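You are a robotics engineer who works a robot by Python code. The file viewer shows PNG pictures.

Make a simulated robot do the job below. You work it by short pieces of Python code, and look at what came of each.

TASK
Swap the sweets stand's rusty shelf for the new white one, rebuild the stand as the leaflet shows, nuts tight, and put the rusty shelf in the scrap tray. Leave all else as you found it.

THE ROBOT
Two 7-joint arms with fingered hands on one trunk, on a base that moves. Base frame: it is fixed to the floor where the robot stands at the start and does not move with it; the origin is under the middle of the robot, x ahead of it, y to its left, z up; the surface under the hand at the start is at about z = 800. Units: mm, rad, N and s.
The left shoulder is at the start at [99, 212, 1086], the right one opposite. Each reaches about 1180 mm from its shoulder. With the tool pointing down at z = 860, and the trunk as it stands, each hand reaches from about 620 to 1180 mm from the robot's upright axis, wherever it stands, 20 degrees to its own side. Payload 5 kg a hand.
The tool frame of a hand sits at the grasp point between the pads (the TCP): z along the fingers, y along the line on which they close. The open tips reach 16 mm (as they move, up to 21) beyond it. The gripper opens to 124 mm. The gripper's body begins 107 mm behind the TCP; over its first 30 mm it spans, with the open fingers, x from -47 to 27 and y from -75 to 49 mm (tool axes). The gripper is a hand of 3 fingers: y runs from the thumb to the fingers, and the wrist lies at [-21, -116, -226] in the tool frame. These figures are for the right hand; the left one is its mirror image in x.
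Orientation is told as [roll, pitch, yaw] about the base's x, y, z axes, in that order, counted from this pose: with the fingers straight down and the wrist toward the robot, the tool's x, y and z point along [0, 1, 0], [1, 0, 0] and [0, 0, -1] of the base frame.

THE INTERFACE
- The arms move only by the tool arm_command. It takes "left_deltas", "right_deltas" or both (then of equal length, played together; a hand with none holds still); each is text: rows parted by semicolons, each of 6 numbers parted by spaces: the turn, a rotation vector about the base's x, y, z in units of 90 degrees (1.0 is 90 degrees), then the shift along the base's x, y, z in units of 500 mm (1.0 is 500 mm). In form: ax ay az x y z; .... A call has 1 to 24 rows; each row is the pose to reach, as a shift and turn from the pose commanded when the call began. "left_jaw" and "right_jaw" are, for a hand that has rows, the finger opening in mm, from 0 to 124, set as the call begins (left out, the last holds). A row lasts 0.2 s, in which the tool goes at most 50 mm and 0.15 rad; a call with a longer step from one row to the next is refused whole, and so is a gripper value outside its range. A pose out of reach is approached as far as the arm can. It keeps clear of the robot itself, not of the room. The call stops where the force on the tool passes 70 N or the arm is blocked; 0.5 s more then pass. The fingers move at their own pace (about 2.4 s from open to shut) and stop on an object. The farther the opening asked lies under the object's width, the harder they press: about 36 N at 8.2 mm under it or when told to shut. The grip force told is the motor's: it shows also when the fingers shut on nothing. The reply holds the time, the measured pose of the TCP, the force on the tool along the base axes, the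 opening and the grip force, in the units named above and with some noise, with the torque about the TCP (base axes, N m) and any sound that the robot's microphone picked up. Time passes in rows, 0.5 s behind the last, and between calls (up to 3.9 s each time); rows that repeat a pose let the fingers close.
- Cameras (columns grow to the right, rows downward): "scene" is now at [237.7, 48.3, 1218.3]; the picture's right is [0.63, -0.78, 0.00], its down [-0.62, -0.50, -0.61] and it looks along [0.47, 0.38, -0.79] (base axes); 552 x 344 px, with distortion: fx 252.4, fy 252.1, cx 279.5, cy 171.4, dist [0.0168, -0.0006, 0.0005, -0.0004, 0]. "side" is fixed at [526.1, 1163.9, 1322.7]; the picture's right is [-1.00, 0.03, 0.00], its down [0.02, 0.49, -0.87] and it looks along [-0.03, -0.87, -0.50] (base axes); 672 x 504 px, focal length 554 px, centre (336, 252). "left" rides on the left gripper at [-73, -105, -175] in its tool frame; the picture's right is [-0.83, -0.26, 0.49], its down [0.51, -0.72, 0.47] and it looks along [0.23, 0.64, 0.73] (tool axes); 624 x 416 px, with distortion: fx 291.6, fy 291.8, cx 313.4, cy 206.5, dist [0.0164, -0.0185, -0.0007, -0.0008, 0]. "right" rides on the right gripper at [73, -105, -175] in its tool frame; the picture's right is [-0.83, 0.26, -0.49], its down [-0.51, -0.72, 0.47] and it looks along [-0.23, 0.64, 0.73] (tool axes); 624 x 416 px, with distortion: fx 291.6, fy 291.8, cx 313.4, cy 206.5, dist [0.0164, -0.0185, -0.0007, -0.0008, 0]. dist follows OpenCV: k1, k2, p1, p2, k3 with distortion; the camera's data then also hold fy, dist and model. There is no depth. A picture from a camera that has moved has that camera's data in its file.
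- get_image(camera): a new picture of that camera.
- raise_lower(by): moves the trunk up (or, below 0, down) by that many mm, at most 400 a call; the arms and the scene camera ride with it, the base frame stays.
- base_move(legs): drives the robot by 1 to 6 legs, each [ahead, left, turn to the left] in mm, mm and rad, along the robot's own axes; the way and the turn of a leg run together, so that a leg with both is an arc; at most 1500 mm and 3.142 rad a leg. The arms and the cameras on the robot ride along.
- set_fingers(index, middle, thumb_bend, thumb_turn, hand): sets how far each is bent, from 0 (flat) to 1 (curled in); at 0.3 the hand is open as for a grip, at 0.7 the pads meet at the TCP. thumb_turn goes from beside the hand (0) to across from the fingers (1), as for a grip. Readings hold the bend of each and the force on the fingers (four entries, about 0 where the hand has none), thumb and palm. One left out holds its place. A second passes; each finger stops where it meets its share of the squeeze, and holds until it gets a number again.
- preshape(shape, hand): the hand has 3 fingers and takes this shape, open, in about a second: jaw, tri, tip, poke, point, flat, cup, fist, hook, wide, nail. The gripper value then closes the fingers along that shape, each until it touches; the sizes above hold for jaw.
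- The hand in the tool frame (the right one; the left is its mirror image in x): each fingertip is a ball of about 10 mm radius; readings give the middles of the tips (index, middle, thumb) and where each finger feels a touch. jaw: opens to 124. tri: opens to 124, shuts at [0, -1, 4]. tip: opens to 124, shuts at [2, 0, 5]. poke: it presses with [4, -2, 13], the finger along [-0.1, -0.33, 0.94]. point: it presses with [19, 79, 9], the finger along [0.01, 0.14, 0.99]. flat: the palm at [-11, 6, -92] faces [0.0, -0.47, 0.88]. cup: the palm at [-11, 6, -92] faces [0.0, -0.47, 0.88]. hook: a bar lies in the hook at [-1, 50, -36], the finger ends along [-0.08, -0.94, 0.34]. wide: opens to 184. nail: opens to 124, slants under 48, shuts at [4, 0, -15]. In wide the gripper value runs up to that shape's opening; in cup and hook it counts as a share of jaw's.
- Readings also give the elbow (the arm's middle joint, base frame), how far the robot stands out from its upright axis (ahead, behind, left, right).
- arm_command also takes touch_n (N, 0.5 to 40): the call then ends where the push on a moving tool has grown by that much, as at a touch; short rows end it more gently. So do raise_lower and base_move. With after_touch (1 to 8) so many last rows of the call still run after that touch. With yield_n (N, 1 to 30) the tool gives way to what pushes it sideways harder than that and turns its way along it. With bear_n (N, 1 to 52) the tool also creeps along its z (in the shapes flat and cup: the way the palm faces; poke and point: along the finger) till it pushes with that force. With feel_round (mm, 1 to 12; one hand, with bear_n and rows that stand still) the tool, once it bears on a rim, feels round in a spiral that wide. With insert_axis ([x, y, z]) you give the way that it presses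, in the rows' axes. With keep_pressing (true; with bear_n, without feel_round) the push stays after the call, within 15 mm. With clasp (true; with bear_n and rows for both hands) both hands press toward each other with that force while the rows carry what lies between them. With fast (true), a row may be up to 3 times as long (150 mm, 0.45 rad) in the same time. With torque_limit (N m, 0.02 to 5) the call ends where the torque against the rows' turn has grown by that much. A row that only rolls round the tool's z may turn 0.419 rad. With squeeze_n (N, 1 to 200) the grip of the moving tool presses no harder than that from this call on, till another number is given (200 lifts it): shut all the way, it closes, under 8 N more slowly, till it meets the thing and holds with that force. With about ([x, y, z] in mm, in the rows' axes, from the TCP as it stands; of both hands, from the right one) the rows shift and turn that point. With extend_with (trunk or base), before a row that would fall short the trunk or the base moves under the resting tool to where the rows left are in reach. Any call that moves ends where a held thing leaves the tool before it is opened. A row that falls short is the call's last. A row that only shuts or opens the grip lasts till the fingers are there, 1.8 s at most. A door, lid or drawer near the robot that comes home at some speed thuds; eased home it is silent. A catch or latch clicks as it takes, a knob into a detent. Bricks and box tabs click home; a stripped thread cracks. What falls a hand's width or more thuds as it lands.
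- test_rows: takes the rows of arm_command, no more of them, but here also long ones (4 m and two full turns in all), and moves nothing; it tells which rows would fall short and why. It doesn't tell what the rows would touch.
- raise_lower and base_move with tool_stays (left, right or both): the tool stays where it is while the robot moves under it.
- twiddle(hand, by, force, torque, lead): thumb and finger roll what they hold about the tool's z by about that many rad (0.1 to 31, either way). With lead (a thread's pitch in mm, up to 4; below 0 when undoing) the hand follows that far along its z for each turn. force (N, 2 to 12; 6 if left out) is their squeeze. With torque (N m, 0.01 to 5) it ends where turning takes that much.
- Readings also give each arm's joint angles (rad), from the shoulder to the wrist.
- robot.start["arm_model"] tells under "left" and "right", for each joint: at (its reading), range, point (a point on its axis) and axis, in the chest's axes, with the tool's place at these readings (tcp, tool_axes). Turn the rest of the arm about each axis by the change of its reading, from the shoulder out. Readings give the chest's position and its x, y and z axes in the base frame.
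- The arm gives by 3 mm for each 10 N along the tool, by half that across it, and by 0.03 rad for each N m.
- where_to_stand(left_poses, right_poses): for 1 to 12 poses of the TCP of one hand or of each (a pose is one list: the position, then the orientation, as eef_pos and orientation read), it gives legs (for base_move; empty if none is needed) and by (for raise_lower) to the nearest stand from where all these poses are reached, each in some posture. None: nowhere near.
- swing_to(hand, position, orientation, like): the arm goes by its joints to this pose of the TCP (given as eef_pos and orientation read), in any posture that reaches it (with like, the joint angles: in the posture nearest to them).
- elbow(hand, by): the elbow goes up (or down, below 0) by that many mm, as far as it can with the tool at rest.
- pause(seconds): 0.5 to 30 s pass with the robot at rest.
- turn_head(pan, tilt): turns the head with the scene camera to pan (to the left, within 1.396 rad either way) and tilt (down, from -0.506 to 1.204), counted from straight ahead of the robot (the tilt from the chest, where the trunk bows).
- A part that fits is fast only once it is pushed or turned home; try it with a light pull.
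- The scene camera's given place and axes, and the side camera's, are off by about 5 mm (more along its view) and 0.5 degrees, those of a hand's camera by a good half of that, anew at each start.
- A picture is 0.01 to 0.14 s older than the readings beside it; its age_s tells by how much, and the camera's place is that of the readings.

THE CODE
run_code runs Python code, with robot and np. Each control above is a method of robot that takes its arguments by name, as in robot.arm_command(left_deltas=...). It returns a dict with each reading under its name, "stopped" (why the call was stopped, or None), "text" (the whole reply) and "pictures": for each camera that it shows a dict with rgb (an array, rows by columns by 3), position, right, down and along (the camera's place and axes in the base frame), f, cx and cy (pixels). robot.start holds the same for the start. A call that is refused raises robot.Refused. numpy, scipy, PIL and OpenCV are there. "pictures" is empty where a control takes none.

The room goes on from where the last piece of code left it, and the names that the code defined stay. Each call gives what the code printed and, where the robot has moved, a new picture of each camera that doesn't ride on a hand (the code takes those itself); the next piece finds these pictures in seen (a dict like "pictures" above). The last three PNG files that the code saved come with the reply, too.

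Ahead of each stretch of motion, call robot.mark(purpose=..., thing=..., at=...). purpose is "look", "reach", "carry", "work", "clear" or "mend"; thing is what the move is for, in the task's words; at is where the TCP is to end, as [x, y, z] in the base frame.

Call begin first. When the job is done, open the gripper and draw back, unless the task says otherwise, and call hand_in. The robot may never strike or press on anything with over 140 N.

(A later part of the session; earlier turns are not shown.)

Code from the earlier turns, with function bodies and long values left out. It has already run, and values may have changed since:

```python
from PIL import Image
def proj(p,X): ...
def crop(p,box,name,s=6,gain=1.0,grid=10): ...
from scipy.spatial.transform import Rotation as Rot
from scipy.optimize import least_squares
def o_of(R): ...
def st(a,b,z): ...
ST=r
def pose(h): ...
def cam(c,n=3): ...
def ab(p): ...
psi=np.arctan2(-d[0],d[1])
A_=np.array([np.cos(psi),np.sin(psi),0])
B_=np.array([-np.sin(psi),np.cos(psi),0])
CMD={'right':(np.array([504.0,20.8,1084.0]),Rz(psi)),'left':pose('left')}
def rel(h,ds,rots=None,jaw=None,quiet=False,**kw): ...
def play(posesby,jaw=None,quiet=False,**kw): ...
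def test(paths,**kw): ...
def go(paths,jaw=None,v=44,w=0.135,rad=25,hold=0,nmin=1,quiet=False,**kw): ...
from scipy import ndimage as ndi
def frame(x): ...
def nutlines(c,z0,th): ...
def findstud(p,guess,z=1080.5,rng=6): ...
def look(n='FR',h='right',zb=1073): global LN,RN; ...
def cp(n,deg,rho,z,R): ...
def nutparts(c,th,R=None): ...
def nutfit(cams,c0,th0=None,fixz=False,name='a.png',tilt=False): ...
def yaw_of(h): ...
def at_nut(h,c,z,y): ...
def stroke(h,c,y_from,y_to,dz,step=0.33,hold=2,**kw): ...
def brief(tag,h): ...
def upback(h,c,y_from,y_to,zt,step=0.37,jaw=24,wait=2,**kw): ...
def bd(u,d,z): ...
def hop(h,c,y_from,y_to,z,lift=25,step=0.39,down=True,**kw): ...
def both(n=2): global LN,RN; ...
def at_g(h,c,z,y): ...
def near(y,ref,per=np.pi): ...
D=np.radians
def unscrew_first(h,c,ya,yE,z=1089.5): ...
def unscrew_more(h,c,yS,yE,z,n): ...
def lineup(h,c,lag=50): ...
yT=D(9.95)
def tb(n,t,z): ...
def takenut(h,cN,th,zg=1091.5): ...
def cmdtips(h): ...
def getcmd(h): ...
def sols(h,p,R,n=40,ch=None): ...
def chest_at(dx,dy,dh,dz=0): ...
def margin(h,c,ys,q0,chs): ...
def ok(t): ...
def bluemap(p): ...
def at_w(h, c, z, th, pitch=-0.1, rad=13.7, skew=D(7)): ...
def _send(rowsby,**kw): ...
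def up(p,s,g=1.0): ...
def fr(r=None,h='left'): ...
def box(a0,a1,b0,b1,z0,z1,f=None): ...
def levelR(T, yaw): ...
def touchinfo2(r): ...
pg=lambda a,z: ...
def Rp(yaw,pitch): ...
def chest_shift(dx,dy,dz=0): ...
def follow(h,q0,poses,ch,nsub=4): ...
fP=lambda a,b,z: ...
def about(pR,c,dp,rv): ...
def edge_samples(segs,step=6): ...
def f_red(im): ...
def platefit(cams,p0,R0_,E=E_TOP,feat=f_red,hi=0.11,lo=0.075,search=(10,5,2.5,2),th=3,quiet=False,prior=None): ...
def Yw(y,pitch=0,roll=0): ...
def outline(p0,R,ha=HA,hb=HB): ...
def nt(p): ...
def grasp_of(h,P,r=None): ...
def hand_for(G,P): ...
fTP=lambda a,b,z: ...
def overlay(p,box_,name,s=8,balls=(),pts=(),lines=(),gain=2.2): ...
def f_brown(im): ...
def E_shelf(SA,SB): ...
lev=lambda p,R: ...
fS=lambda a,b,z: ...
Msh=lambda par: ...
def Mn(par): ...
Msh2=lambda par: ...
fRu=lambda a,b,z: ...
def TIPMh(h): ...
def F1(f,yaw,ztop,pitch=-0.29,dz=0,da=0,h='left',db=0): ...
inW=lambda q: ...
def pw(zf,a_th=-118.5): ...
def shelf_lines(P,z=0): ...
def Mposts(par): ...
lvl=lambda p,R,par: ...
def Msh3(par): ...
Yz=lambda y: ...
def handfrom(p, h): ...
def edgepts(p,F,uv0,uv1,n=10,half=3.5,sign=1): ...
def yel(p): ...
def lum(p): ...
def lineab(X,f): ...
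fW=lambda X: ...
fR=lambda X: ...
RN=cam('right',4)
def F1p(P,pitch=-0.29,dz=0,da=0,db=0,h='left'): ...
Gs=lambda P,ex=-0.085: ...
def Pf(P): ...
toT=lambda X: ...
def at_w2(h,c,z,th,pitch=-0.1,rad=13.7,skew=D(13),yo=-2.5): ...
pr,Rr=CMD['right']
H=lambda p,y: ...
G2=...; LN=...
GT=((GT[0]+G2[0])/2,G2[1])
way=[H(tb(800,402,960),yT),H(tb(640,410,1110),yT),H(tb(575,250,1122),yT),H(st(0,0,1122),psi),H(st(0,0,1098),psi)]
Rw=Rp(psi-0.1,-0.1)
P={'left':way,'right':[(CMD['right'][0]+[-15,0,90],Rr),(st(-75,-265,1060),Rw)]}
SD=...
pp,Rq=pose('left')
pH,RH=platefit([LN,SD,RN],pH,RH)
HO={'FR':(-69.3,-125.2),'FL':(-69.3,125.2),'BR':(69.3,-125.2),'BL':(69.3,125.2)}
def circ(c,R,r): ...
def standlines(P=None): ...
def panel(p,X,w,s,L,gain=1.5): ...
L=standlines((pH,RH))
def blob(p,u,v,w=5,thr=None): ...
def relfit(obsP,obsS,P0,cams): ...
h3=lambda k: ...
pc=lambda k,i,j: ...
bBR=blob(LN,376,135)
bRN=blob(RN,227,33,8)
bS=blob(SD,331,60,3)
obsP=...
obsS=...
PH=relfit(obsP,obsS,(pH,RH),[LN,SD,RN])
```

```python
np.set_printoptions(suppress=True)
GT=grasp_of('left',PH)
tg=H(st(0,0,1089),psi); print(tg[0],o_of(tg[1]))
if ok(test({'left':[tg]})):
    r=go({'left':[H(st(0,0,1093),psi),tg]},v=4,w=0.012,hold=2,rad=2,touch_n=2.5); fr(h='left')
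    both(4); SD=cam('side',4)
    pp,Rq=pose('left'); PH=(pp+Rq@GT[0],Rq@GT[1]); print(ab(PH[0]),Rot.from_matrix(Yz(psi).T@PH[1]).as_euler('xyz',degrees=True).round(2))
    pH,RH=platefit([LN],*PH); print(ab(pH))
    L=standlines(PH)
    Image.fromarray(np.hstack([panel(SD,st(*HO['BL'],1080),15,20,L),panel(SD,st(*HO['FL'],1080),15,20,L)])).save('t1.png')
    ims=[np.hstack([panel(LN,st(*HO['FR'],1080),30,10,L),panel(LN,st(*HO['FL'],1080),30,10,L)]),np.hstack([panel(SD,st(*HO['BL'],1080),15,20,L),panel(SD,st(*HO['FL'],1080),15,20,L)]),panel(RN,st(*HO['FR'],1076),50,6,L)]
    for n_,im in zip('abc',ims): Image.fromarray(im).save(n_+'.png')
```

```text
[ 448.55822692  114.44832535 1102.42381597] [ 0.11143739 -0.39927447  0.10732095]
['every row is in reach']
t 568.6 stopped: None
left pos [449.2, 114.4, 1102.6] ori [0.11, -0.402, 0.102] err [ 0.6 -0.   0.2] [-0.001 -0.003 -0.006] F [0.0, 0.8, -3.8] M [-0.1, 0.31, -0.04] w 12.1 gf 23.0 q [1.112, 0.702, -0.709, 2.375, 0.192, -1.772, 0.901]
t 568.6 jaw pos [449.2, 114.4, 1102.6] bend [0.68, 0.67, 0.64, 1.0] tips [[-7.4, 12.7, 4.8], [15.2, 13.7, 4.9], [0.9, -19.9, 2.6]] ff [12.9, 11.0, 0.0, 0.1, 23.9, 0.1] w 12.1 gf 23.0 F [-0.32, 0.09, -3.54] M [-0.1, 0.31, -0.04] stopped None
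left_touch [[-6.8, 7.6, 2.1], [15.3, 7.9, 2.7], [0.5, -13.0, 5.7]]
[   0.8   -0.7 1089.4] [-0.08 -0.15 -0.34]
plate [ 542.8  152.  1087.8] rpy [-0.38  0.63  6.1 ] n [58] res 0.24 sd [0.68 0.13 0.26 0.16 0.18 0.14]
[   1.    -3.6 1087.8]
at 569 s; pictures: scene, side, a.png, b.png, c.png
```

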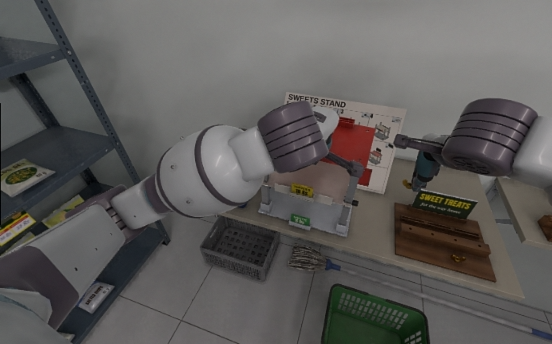

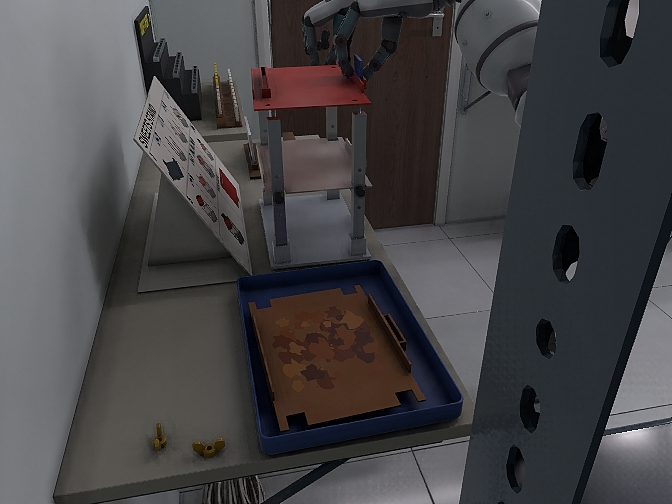

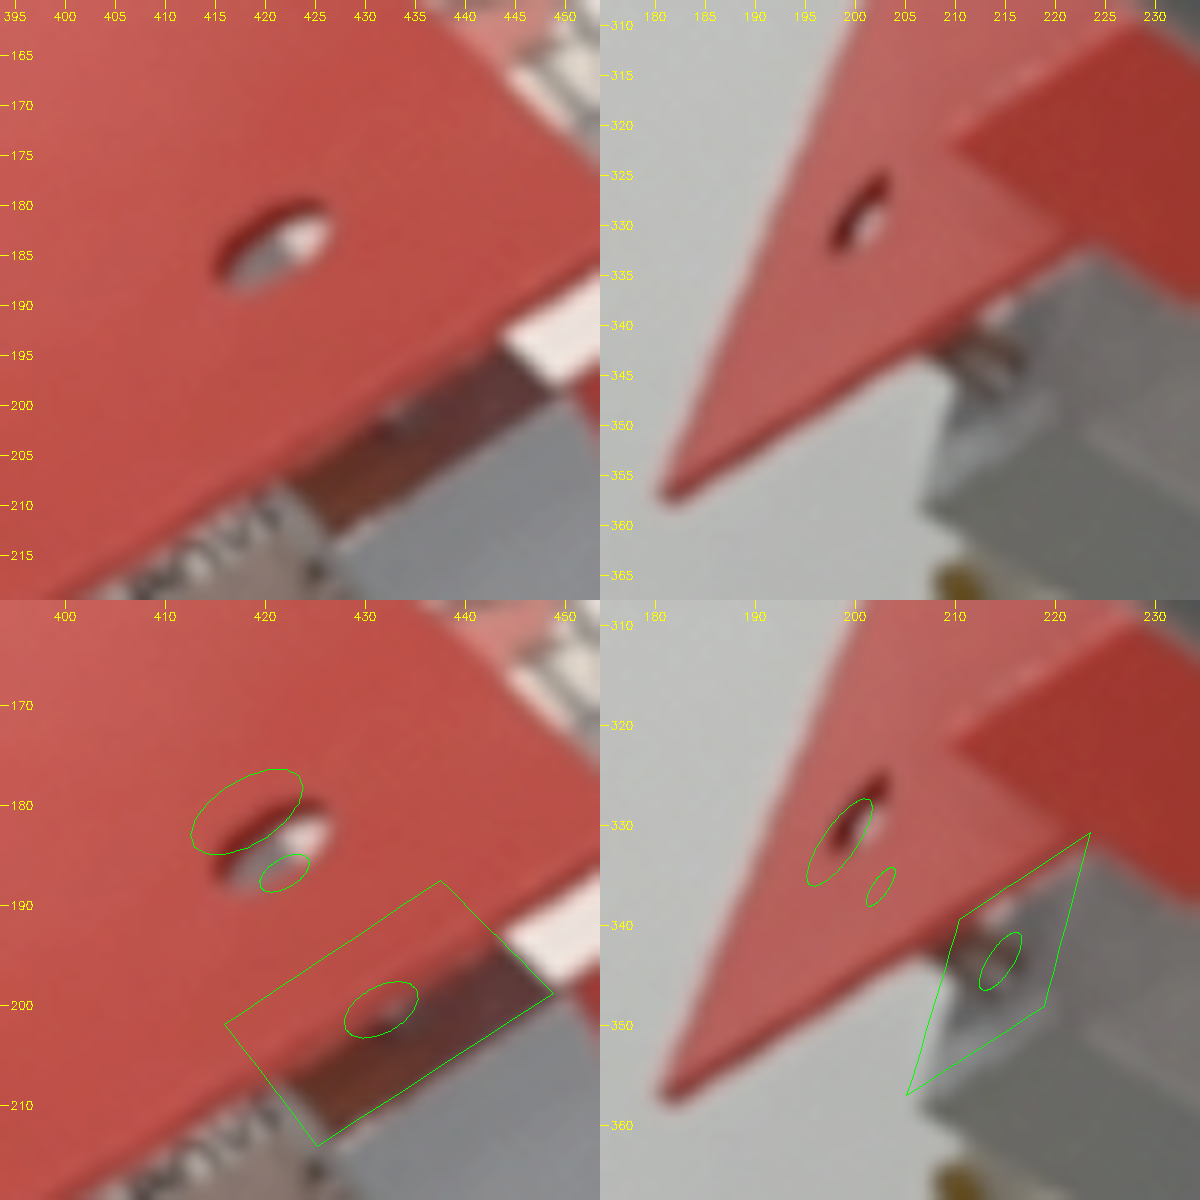

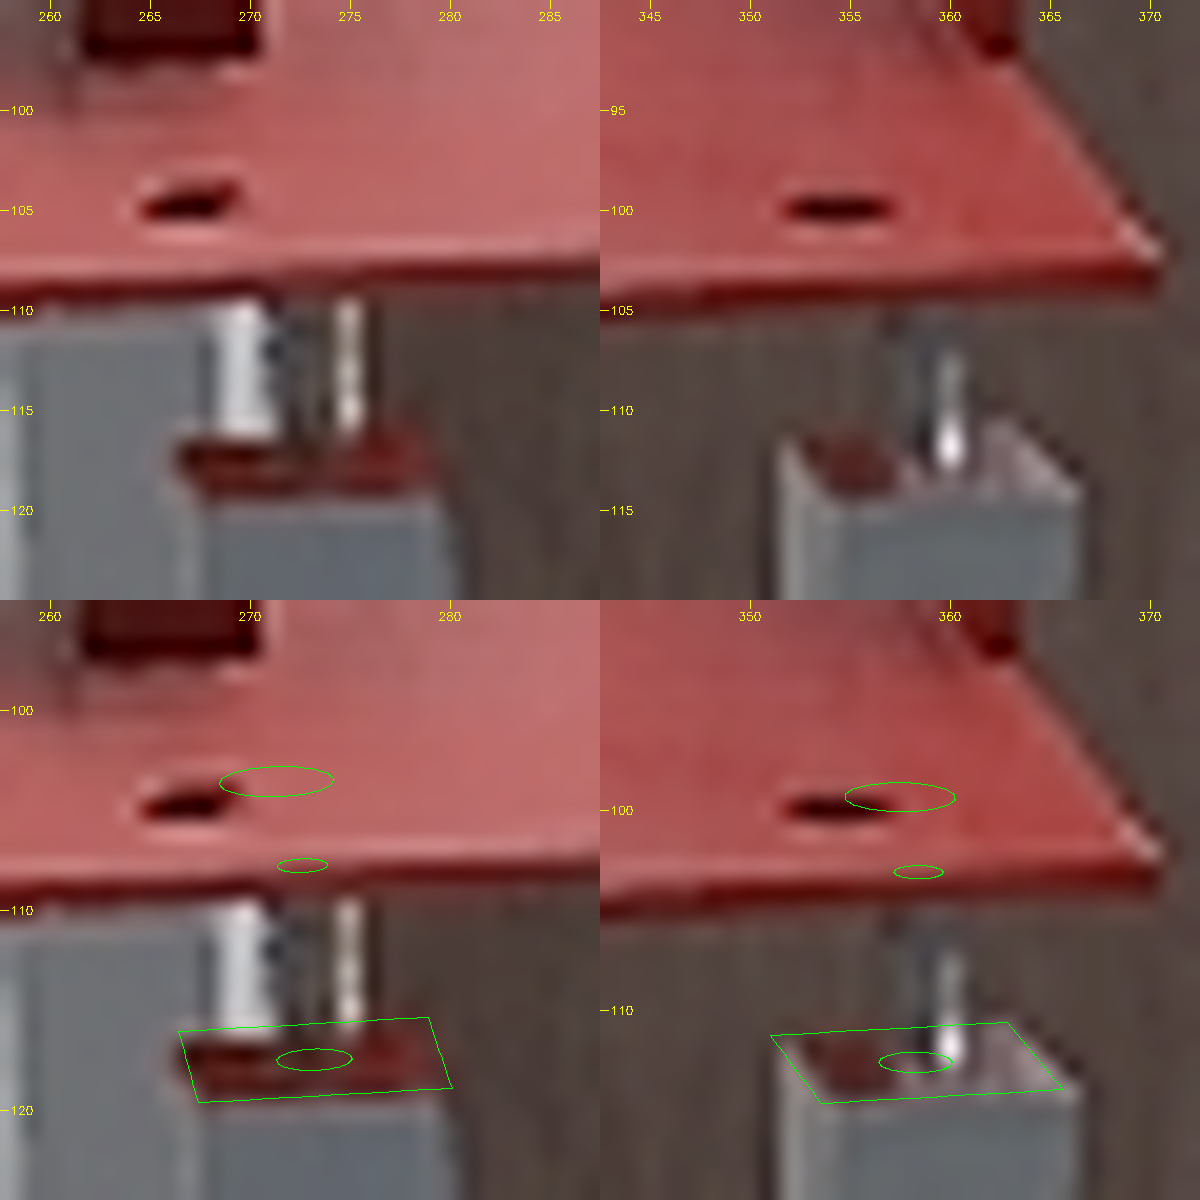

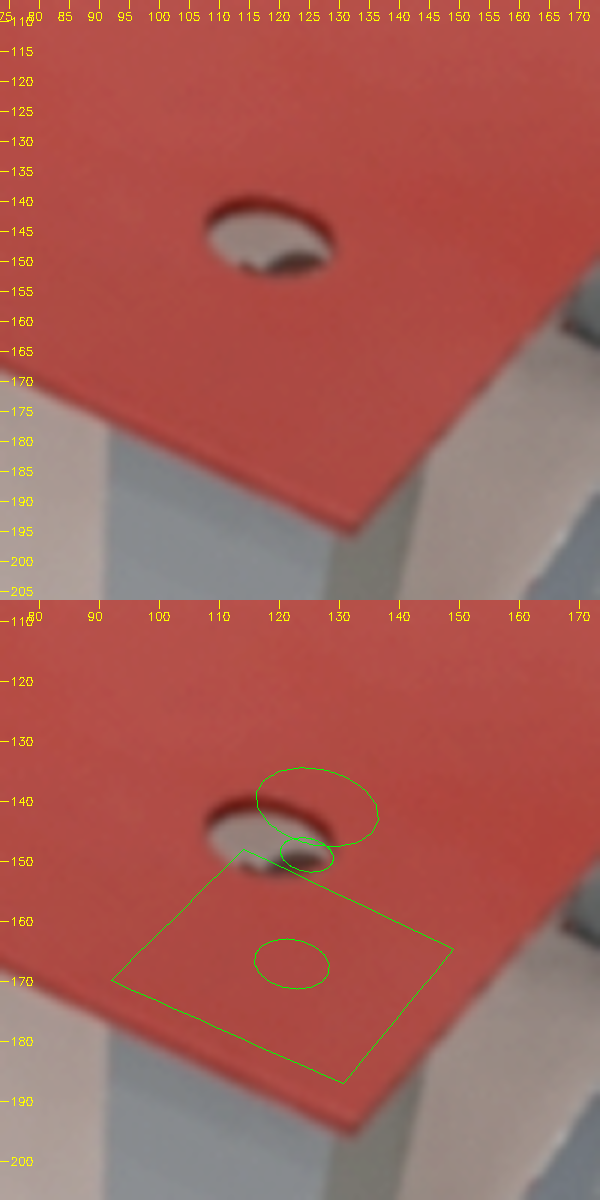

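```python
def relfit(obsP,obsS,P0,cams,quiet=False):
    def f(x):
        R=Rot.from_rotvec(x[3:6]/100).as_matrix()@P0[1]; p=P0[0]+x[:3]; res=[]
        for i,c in enumerate(cams):
            e=x[6+6*i:12+6*i]; dR=Rot.from_rotvec(e[3:]*0.004).as_matrix()
            T=lambda X:c['position']+dR@(X-c['position'])+e[:3]*1.2
            for cc,X,uv,sg in obsP:
                if cc is c: res+=list((proj(c,T(p+R@np.array(X,float)))[0]-uv)/sg)
            for cc,X,uv,sg in obsS:
                if cc is c: res+=list((proj(c,T(st(*X)))[0]-uv)/sg)
        return np.r_[res,x[6:],x[:6]/10]
    s=least_squares(f,np.zeros(6+6*len(cams)),loss='soft_l1',f_scale=2); x=s.x; R=Rot.from_rotvec(x[3:6]/100).as_matrix()@P0[1]; p=P0[0]+x[:3]
    sd=np.sqrt(np.diag(np.linalg.inv(s.jac.T@s.jac)))[:6]
    print('ab',ab(p),'rpy rel',Rot.from_matrix(Yz(psi).T@R).as_euler('xyz',degrees=True).round(2),'sd',sd.round(2),'maxres',np.abs(s.fun).max().round(1))
    for k,(a,b) in HO.items(): print(k,(ab(p+R@np.array([a,b,0]))-[a,b,0]).round(1),end='  ')
    print(); return p,R
def holeblob(p,X,R):
    u,v=proj(p,X)[0]; w=int(4.5*p['f']/np.linalg.norm(X-p['position'])*1.2)+3
    for k in range(3):
        U,V=int(round(u)),int(round(v)); im=p['rgb'][V-w:V+w+1,U-w:U+w+1].astype(float)
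        red=(im[...,0]-im[...,1:].mean(2)>0.3*im[...,0]); bg=np.median(im[red],0)
        d=np.linalg.norm(im-bg,axis=2)/np.linalg.norm(bg); m=np.clip((d-.08)/.17,0,1)
        lab,n=ndi.label(m>0.2); 
        edge=set(np.r_[lab[0],lab[-1],lab[:,0],lab[:,-1]]); cand=[l for l in range(1,n+1) if l not in edge] or list(range(1,n+1))
        l=max(cand,key=lambda l:m[lab==l].sum()); m=m*ndi.binary_dilation(lab==l); m=np.maximum(m,ndi.binary_fill_holes(m>.9))
        yy,xx=np.mgrid[-w:w+1,-w:w+1]; u,v=U+(xx*m).sum()/m.sum(),V+(yy*m).sum()/m.sum()
    return u,v
def meas_top(P0,show=False):
    global LN,RN,SD
    both(3); SD=cam('side',3); P0=platefit([LN],*P0,quiet=True)
    oP=[(c,h3(k),holeblob(c,P0[0]+P0[1]@np.array(h3(k)),P0[1]),s) for c,k,s in ((LN,'FR',.4),(LN,'FL',.5),(LN,'BR',.5),(SD,'BL',.3),(SD,'FL',.3),(RN,'FR',.5),(RN,'BR',.5))]
    if show: print([np.round(o[2],1) for o in oP])
    oS=[(SD,pc('BL',0,0),(273.1,117.7),.3),(SD,pc('FL',0,0),(358.9,112.5),.3),(RN,pc('FR',-1,1),(92.3,171),.5),(RN,pc('FR',-1,-1),(130.7,187.8),.5),(RN,pc('FR',0,0),(122,168),.7)]
    # left camera: same pixel offset against the posts as in the first view
    oS+=[(LN,X,proj(LN,st(*X))[0]+d,.6) for X,d in LOFF]
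    return relfit(oP,oS,P0,[LN,SD,RN])
LOFF=[(o[1],np.array(o[2])-proj(o[0],st(*o[1]))[0]) for o in obsS[:7]]
PH=meas_top(PH,True)
```

```text
[array([420.7, 184. ]), array([200.5, 329. ]), array([381.1, 131.3]), array([268.2, 112.2]), array([354.3, 100.2]), array([118.4, 146. ]), array([223.8,  54.4])]
ab [   0.5   -2.8 1088.2] rpy rel [-0.67  0.79 -2.81] sd [0.39 0.36 0.46 0.33 0.49 0.23] maxres 21.5
FR [  -5.5    0.7 1090.7]  FL [   6.7    0.4 1087.7]  BR [  -5.7   -6.1 1088.7]  BL [   6.5   -6.4 1085.8]
at 569 s; pictures: none, as the robot has not moved
```

```python
_hb=holeblob
def holeblob(p,X,R):
    if p['rgb'].shape[0]!=504: return _hb(p,X,R)
    u,v=proj(p,X)[0]; U,V=int(round(u)),int(round(v)); I=p['rgb'][...,0].astype(float)
    sc=ndi.uniform_filter(I,(1,5))-0.5*(np.roll(ndi.uniform_filter(I,(1,5)),2,0)+np.roll(ndi.uniform_filter(I,(1,5)),-2,0))
    sub=sc[V-2:V+3,U-4:U+5]; i,j=np.unravel_index(sub.argmin(),sub.shape); U,V=U-4+j,V-2+i
    w=I[V-1:V+2,U-4:U+5]; m=np.clip(np.median(I[V-2,U-4:U+5])*.92-w,0,None); yy,xx=np.mgrid[-1:2,-4:5]
    return U+(xx*m).sum()/m.sum(),V+(yy*m).sum()/m.sum()
PH=meas_top(PH,True)
GT=grasp_of('left',PH); dE=CMD['left'][0]-pose('left')[0]
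tg=H(st(0,0,1088.5),psi); print(tg[0]-CMD['left'][0],o_of(tg[1]))
r=go({'left':[tg]},v=3,w=0.014,hold=2,touch_n=2.5); fr(h='left')
pp,Rq=pose('left'); PH=meas_top((pp+Rq@GT[0],Rq@GT[1]),True)
```

```text
[array([420.7, 184. ]), array([200.5, 329. ]), array([381.2, 131.2]), array([267.1, 104.7]), array([354.4, 100. ]), array([118.4, 146. ]), array([223.8,  54.4])]
ab [   0.8   -2.8 1088.9] rpy rel [-0.44  0.34 -2.85] sd [0.39 0.34 0.35 0.27 0.37 0.22] maxres 1.8
FR [  -5.3    0.8 1090.3]  FL [   7.1    0.5 1088.4]  BR [  -5.5   -6.1 1089.5]  BL [   6.9   -6.4 1087.6]  
[ 1.38752159 -2.10273559 -1.05407546] [ 0.11826727 -0.40791123  0.1483893 ]
t 570.2 stopped: None
left pos [450.5, 112.6, 1100.4] ori [0.115, -0.408, 0.14] err [ 0.6  0.3 -1. ] [-0.003 -0.001 -0.01 ] F [0.1, -0.5, -2.1] M [-0.17, 0.35, 0.01] w 12.1 gf 23.0 q [1.121, 0.675, -0.733, 2.367, 0.141, -1.812, 0.916]
t 570.2 jaw pos [450.5, 112.6, 1100.4] bend [0.68, 0.67, 0.64, 1.0] tips [[-7.4, 12.7, 4.8], [16.8, 14.1, 5.0], [0.9, -19.9, 2.6]] ff [13.2, 10.9, 0.0, 0.0, 24.3, 0.0] w 12.1 gf 23.0 F [0.14, 0.18, -3.97] M [-0.17, 0.35, 0.01] stopped None
left_touch [[-7.2, 8.1, 1.5], [16.3, 7.0, 3.0], [0.9, -13.0, 6.2]]
[array([420.4, 183.8]), array([201. , 329.1]), array([381.2, 131.1]), array([270.1, 105.7]), array([357. , 100.6]), array([128.2, 145.7]), array([221.7,  51.3])]
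ab [   0.9   -2.9 1088.2] rpy rel [-0.62  0.23 -0.86] sd [0.45 0.4  0.37 0.31 0.41 0.26] maxres 2.5
FR [  -1.    -1.8 1089.8]  FL [   2.8   -1.9 1087.1]  BR [  -1.    -3.9 1089.3]  BL [   2.8   -4.  1086.6]
at 570 s; pictures: scene, side
```

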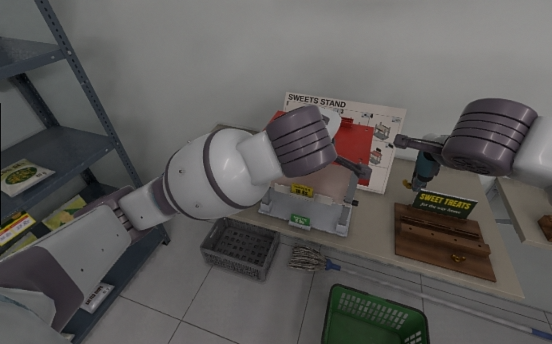

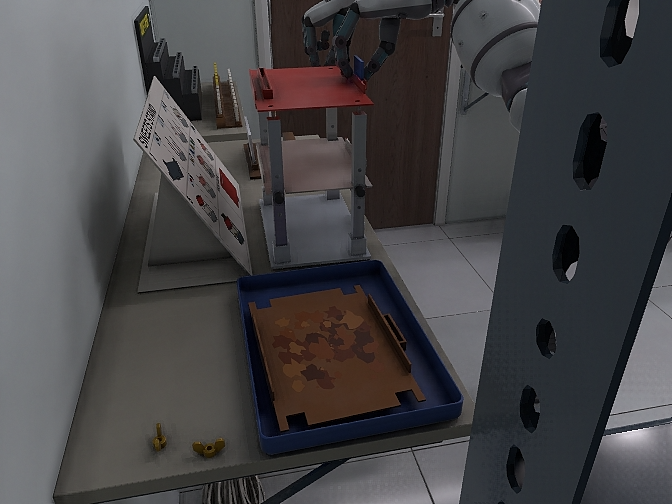

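```python
def corr_to(h,Pnow,Pwant,base=None):
    dR=Pwant[1]@Pnow[1].T; p,R=base or CMD[h]; return (Pwant[0]+dR@(p-Pnow[0]),dR@R)
tg=corr_to('left',PH,(st(0,0,1087.8),Yz(psi))); print(tg[0]-CMD['left'][0])
r=go({'left':[tg]},v=2,w=0.008,hold=1,touch_n=2.5); fr(h='left')
PH=meas_top((st(0,0,1087.8),Yz(psi)),True)
L=standlines(PH)
ims=[np.hstack([panel(LN,st(*HO['FR'],1080),30,10,L),panel(LN,st(*HO['FL'],1080),30,10,L)]),np.hstack([panel(SD,st(*HO['BL'],1080),15,20,L),panel(SD,st(*HO['FL'],1080),15,20,L)]),panel(RN,st(*HO['FR'],1076),50,6,L)]
for n_,im in zip('abc',ims): Image.fromarray(im).save(n_+'.png')
```

```text
[-0.7419404   1.20591458 -1.10439572]
t 571.2 stopped: None
left pos [450.2, 113.5, 1098.7] ori [0.127, -0.409, 0.155] err [ 1.  -0.1 -1.6] [-0.003  0.003 -0.005] F [0.1, 0.1, -3.5] M [-0.18, 0.32, 0.0] w 12.2 gf 23.2 q [1.122, 0.67, -0.744, 2.365, 0.12, -1.831, 0.918]
t 571.2 jaw pos [450.2, 113.5, 1098.7] bend [0.68, 0.68, 0.64, 1.0] tips [[-7.4, 12.7, 4.8], [16.6, 12.4, 4.5], [0.9, -19.9, 2.6]] ff [13.0, 11.1, 0.0, 0.1, 24.4, 0.0] w 12.2 gf 23.2 F [0.1, 0.1, -3.5] M [-0.18, 0.32, 0.0] stopped None
left_touch [[-6.5, 7.1, 2.1], [16.6, 6.3, 3.0], [0.6, -12.9, 6.3]]
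[array([418. , 182.6]), array([199.4, 332.8]), array([376.8, 131.8]), array([275.5, 105.9]), array([362. , 100.8]), array([126.5, 141.2]), array([213. ,  43.6])]
ab [  -0.7    3.3 1087.6] rpy rel [ 0.01 -0.55  1.81] sd [0.43 0.38 0.36 0.3  0.38 0.25] maxres 1.9
FR [   3.3    1.2 1087. ]  FL [  -4.6    1.1 1087. ]  BR [   3.2    5.6 1088.3]  BL [  -4.7    5.4 1088.3]
at 571 s; pictures: scene, side, a.png, b.png, c.png
```

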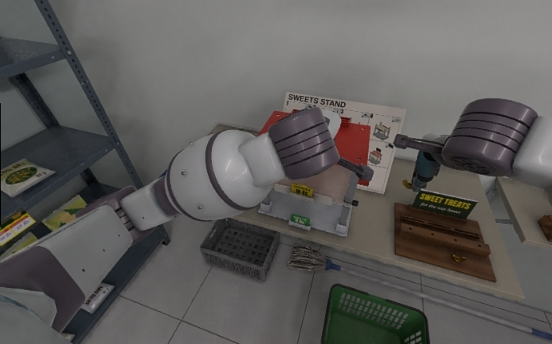

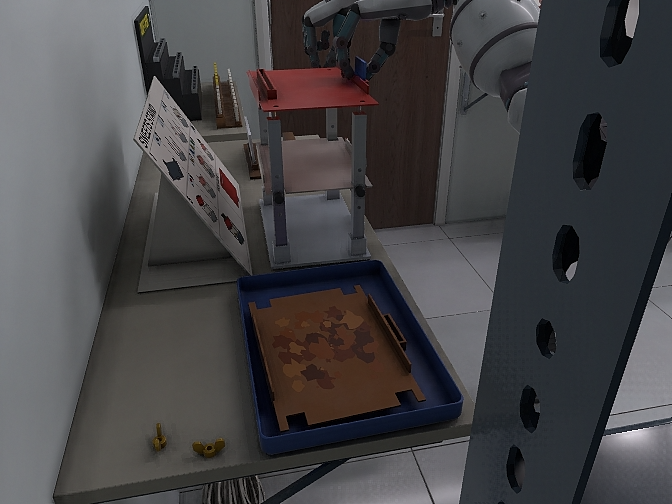

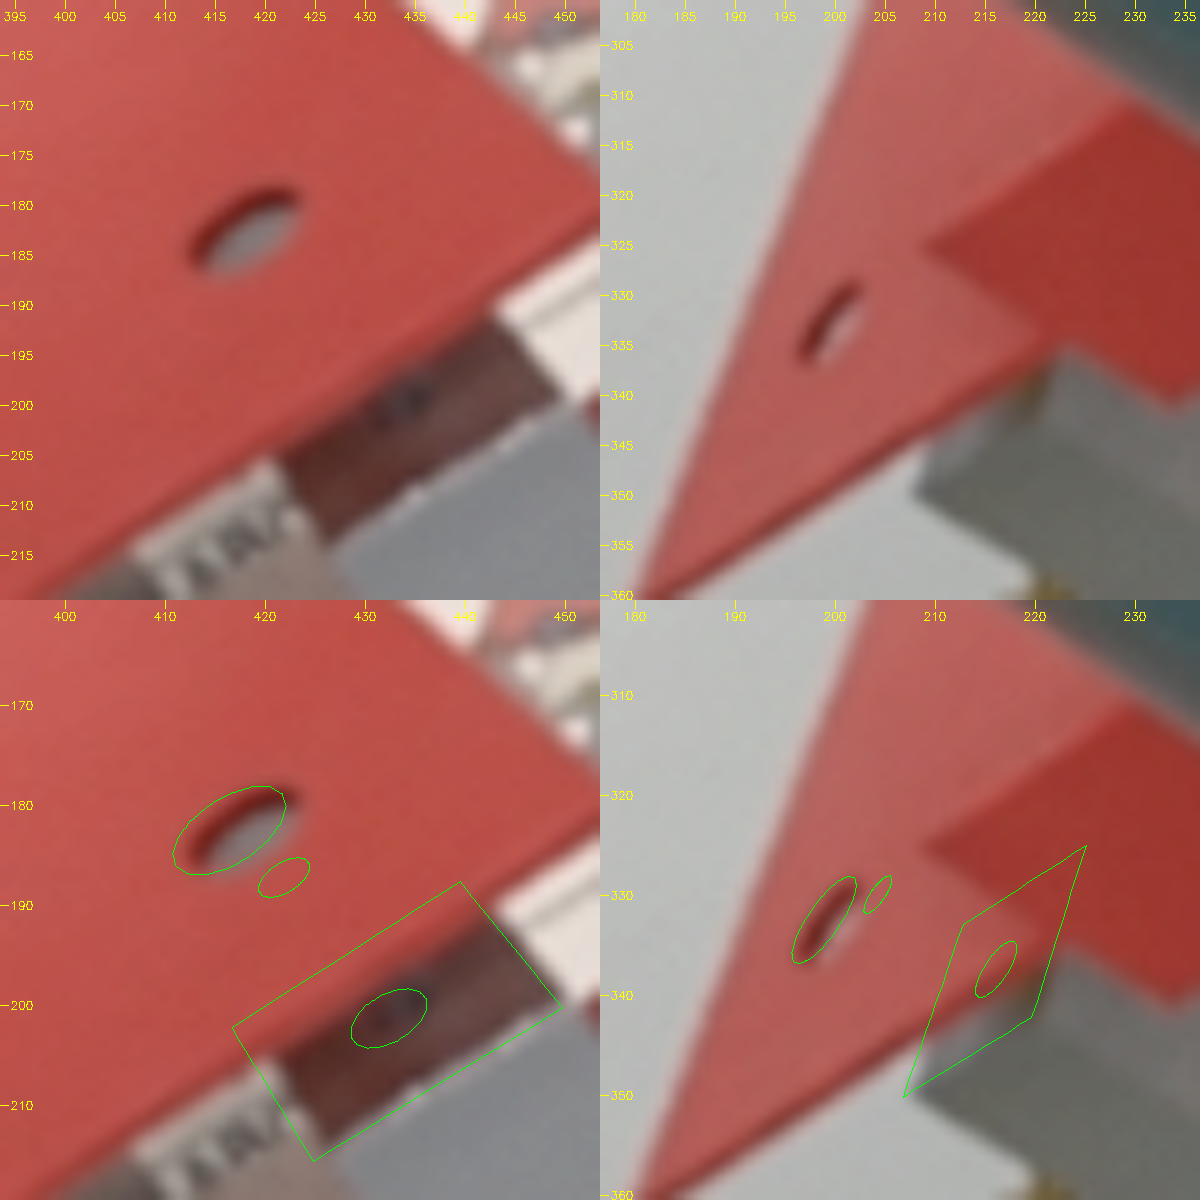

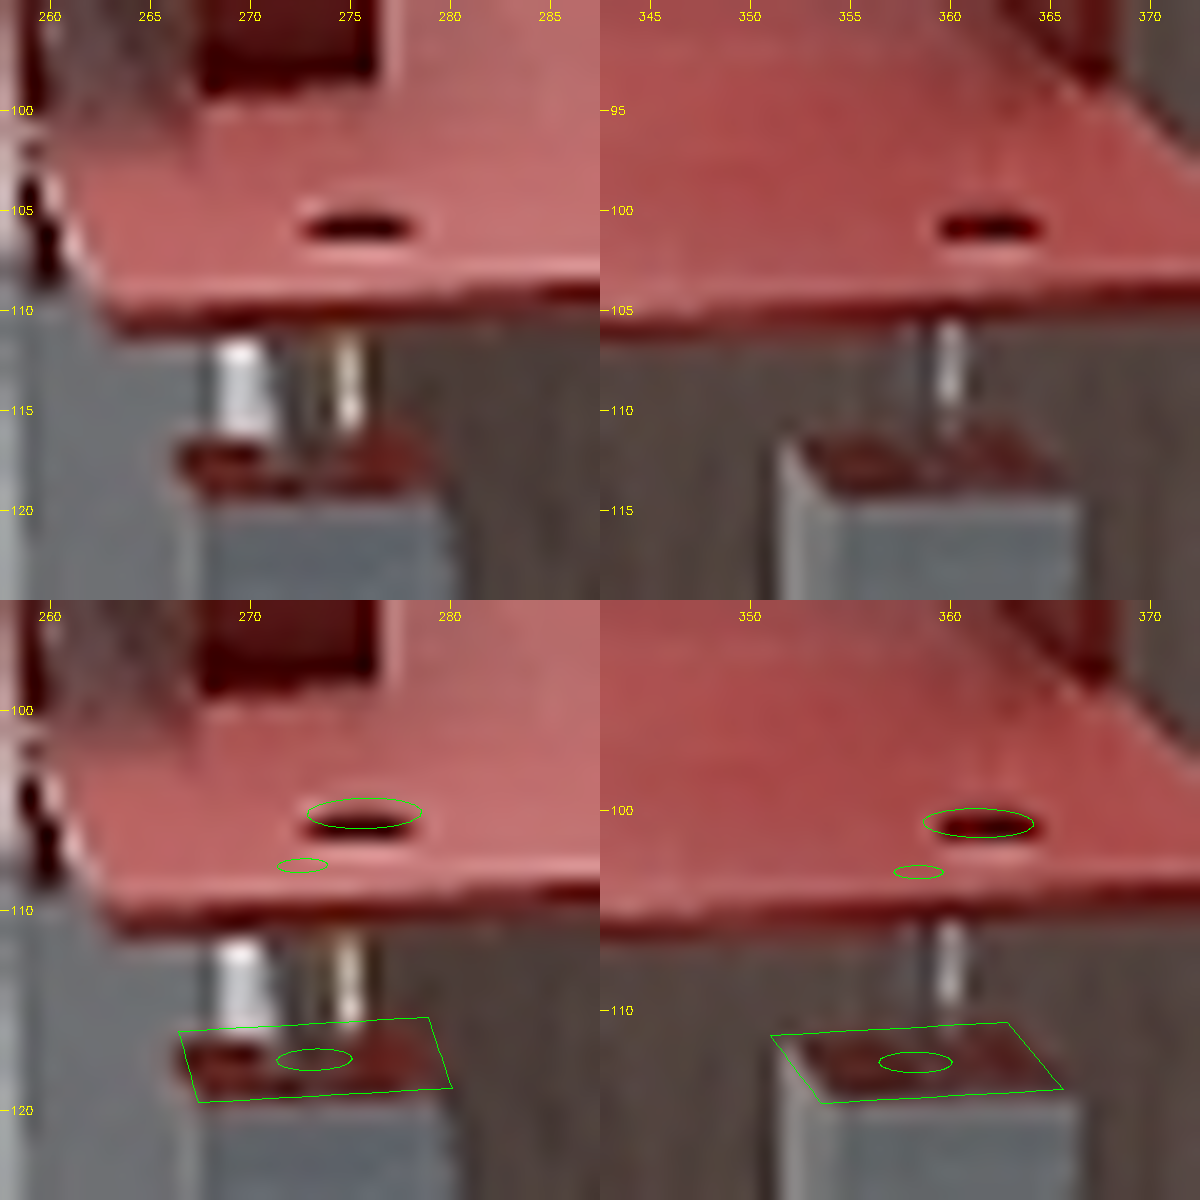

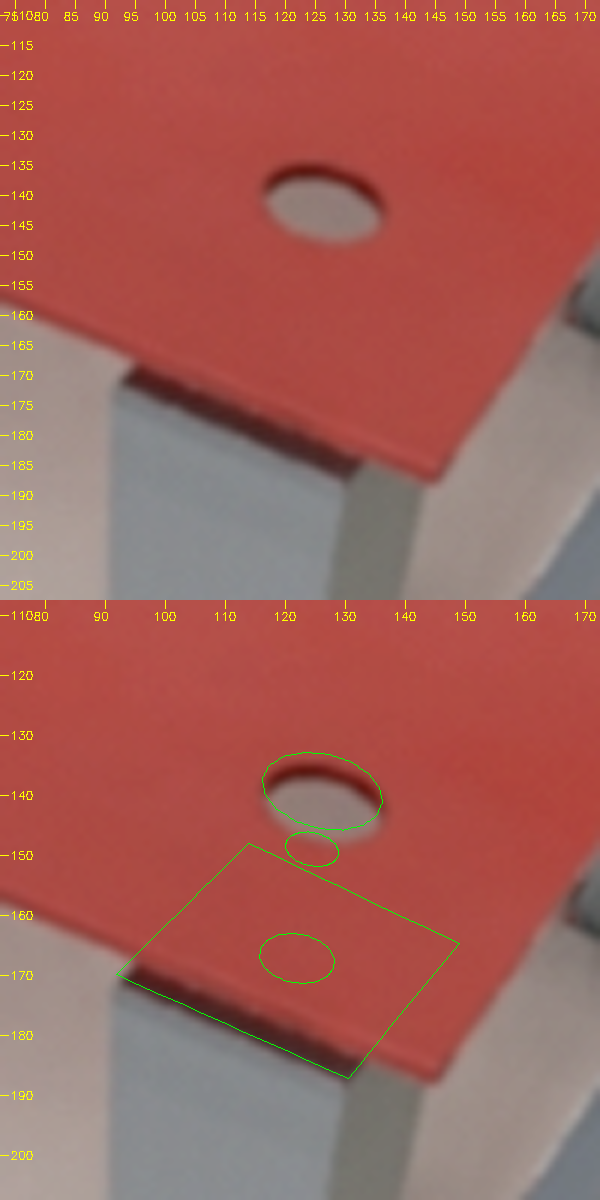

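```python
ps=[corr_to('left',PH,(st(0,0,z),Yz(psi+D(y)))) for z,y in ((1087.6,0.6),(1087,0),(1085.5,0),(1083,0),(1080,0),(1077,0))]
r=play({'left':ps},touch_n=2.2); fr(h='left'); print(touchinfo2(r))
zz=1087.6+ (pose('left')[0][2]-1098.7)
PH=meas_top((st(0,0,zz),Yz(psi)),True)
Image.fromarray(up(RN,2,1.3)[:500,:700]).save('a.png'); crop(SD,(230,50,400,130),'b.png',7,1.5)
```

```text
t 572.7 stopped: None
left pos [450.1, 113.4, 1089.3] ori [0.135, -0.406, 0.124] err [ 0.9  0.1 -1.3] [ 0.005 -0.003 -0.001] F [-0.1, -0.6, -4.2] M [-0.13, 0.32, -0.04] w 12.2 gf 22.9 q [1.101, 0.686, -0.742, 2.367, 0.129, -1.792, 0.908]
t 572.7 jaw pos [450.1, 113.4, 1089.3] bend [0.68, 0.67, 0.64, 1.0] tips [[-7.4, 12.7, 4.8], [16.6, 12.4, 4.5], [0.9, -19.9, 2.6]] ff [12.7, 11.5, 0.0, 0.0, 24.6, 0.0] w 12.2 gf 22.9 F [-0.1, -0.6, -4.2] M [-0.13, 0.32, -0.04] stopped None
left_touch [[-7.5, 6.6, 1.6], [16.4, 7.0, 2.7], [1.4, -12.4, 5.9]]
["left joints allow a turn about the tool's z of: [4.363, -0.349]"]
[array([417.5, 180. ]), array([199.5, 331.6]), array([373.1, 125.6]), array([272.6, 111.3]), array([359.2, 106.6]), array([122.1, 156.3]), array([214.4,  57.3])]
ab [  -0.6    0.9 1079.3] rpy rel [-0.27 -1.01 -0.01] sd [0.43 0.41 0.47 0.36 0.54 0.28] maxres 6.7
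FR [  -0.6    0.9 1078.7]  FL [  -0.6    0.9 1077.5]  BR [  -0.6    0.8 1081.1]  BL [  -0.6    0.8 1079.9]
at 573 s; pictures: scene, side, a.png, b.png
```

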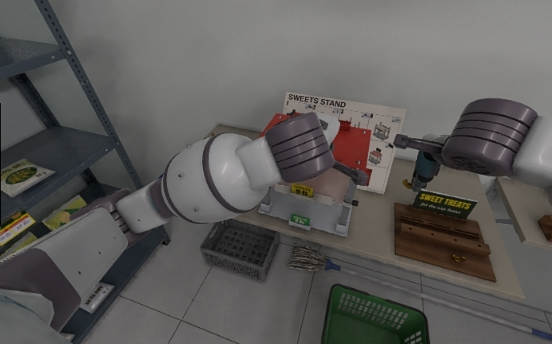

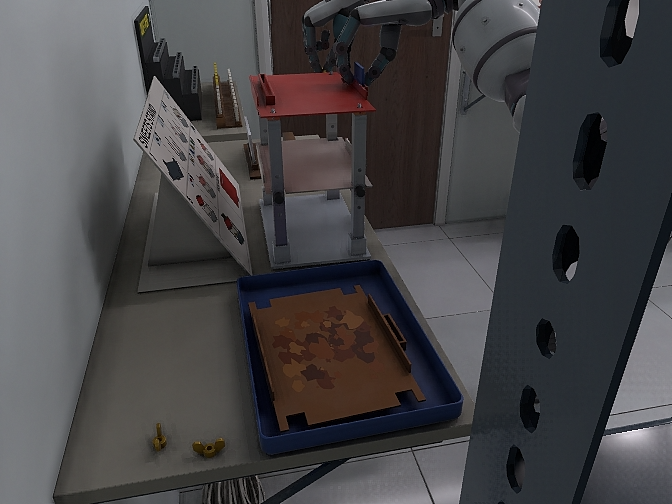

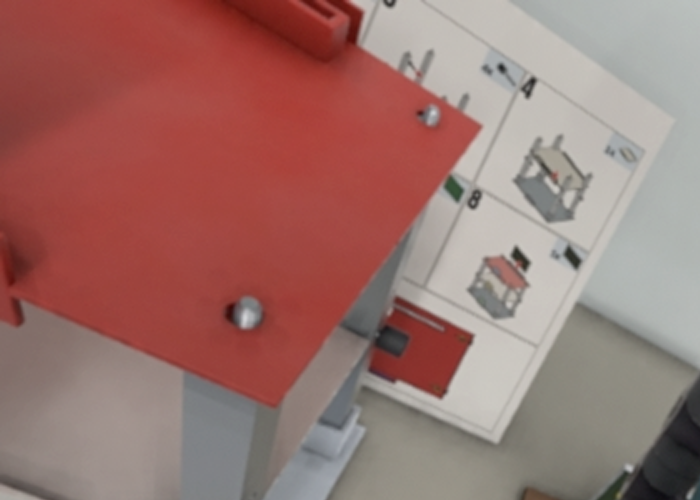

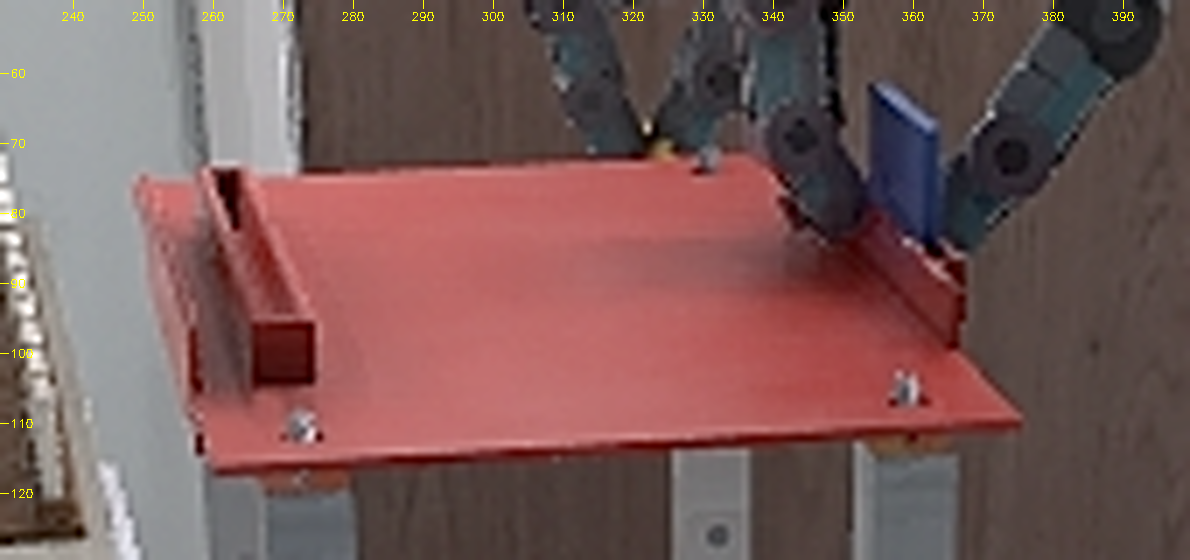

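```python
G0=CMD['left']; cG=st(-98,-24,1085)
ps=[about(G0,cG,[0,0,-dz]+0.4*A_-0.5*B_,B_*dp-A_*dr) for dz,dp,dr in ((2.5,.008,0),(5,.017,0),(6.5,.022,0.003),(7.5,.035,.01),(8.2,.05,.015),(8.6,.065,.02))]
r=play({'left':ps+[ps[-1]]},touch_n=4.5); fr(h='left'); print(touchinfo2(r))
SD=cam('side'); RN=cam('right')
Image.fromarray(up(RN,2,1.3)[:500,:700]).save('a.png'); crop(SD,(230,50,400,130),'b.png',7,1.5)
```

```text
t 574.9 stopped: stopped in row 7 (left hand): the force on the tool changed by as much as was asked; the commanded pose now lies on the row's line, as far along as the tool got
left pos [449.0, 113.7, 1084.2] ori [0.111, -0.352, 0.13] err [ 0.2  0.1 -0.9] [0. 0. 0.] F [0.1, 0.4, -3.2] M [-0.12, 0.24, 0.01] w 12.6 gf 22.8 q [1.103, 0.684, -0.724, 2.346, 0.194, -1.798, 0.915]
t 574.9 jaw pos [449.0, 113.7, 1084.2] bend [0.69, 0.68, 0.64, 1.0] tips [[-7.4, 11.3, 4.4], [16.0, 13.5, 4.2], [0.9, -19.9, 2.6]] ff [12.1, 10.5, 0.1, 0.0, 22.7, 0.1] w 12.6 gf 22.8 F [0.1, 0.4, -3.2] M [-0.12, 0.24, 0.01] stopped stopped in row 7 (left hand): the force on the tool changed by as much as was asked; the commanded pose now lies on the row's line, as far along as the tool got
left_touch [[-7.4, 6.4, 2.3], [16.9, 6.3, 1.4], [0.8, -13.2, 5.5]]
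["left joints allow a turn about the tool's z of: [4.363, -0.349]", "stopped in row 7 (left hand): the force on the tool changed by as much as was asked; the commanded pose now lies on the row's line, as far along as the tool got"]
at 575 s; pictures: scene, side, a.png, b.png
```

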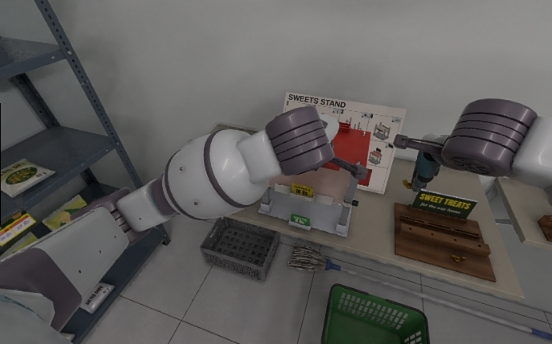

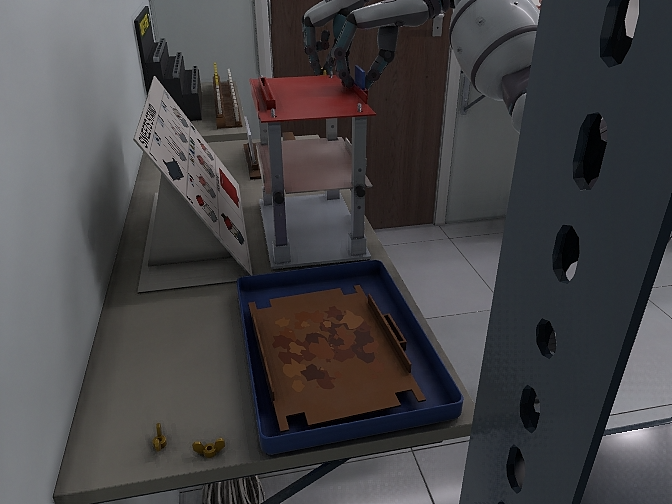

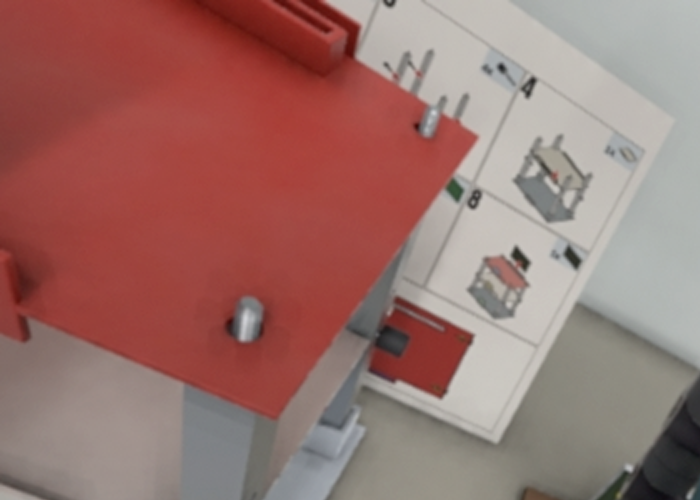

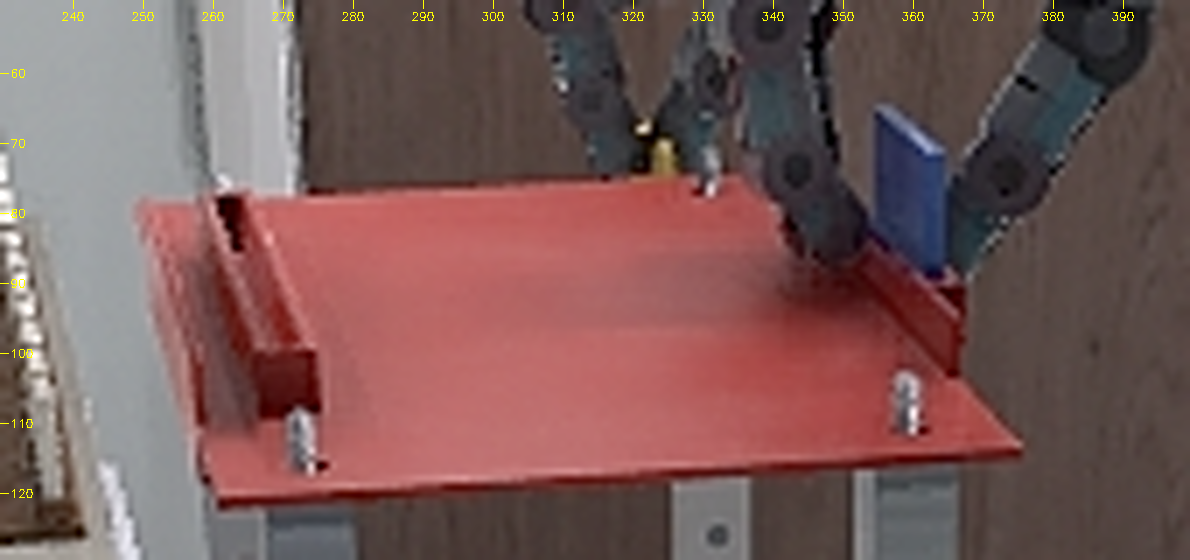

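```python
CMD['left']=(getcmd('left'),pose('left')[1]); pl,Rl=CMD['left']
robot.mark(purpose='clear',thing='red top of the stand',at=list((pl+[0,0,60]).round(1)))
r=rel('left',[np.zeros(3)]*2,jaw=46,quiet=True); fr(h='left')
P={'left':[(pl+[0,0,35],Rp(psi-0.03,-0.3)),(st(-98,10,1148),Rp(psi-0.25,-0.15))]}
if ok(test(P)):
    r=go(P,rad=15); 
    SD=cam('side'); RN=cam('right')
    Image.fromarray(up(RN,2,1.3)[:500,:700]).save('a.png'); crop(SD,(230,10,400,130),'b.png',7,1.5)
    print(ST['robot x, y, heading'] if 'robot x, y, heading' in ST else [k for k in ST])
```

```text
t 576.6 jaw pos [448.9, 113.7, 1084.1] bend [0.55, 0.55, 0.55, 1.0] tips [[-7.5, 32.5, 4.2], [15.2, 33.0, 5.5], [0.1, -33.8, 3.6]] ff [0.1, 0.2, 0.0, 0.0, 0.0, 0.1] w 46.5 gf 0.1 F [0.08, 0.2, -0.36] M [-0.06, -0.01, -0.01] stopped None
['every row is in reach']
t 578.1 stopped: None
left pos [442.8, 149.3, 1147.5] ori [-0.004, -0.148, -0.103] err [-0.  -1.4 -0.5] [-0.004  0.002 -0.003] F [0.0, 0.7, 0.3] M [0.01, 0.01, -0.01] w 46.4 gf 0.1 q [1.159, 0.761, -0.449, 2.262, 0.768, -1.728, 0.691]
[-200.1, -76.9, 0.042]
at 578 s; pictures: scene, side, a.png, b.png
```

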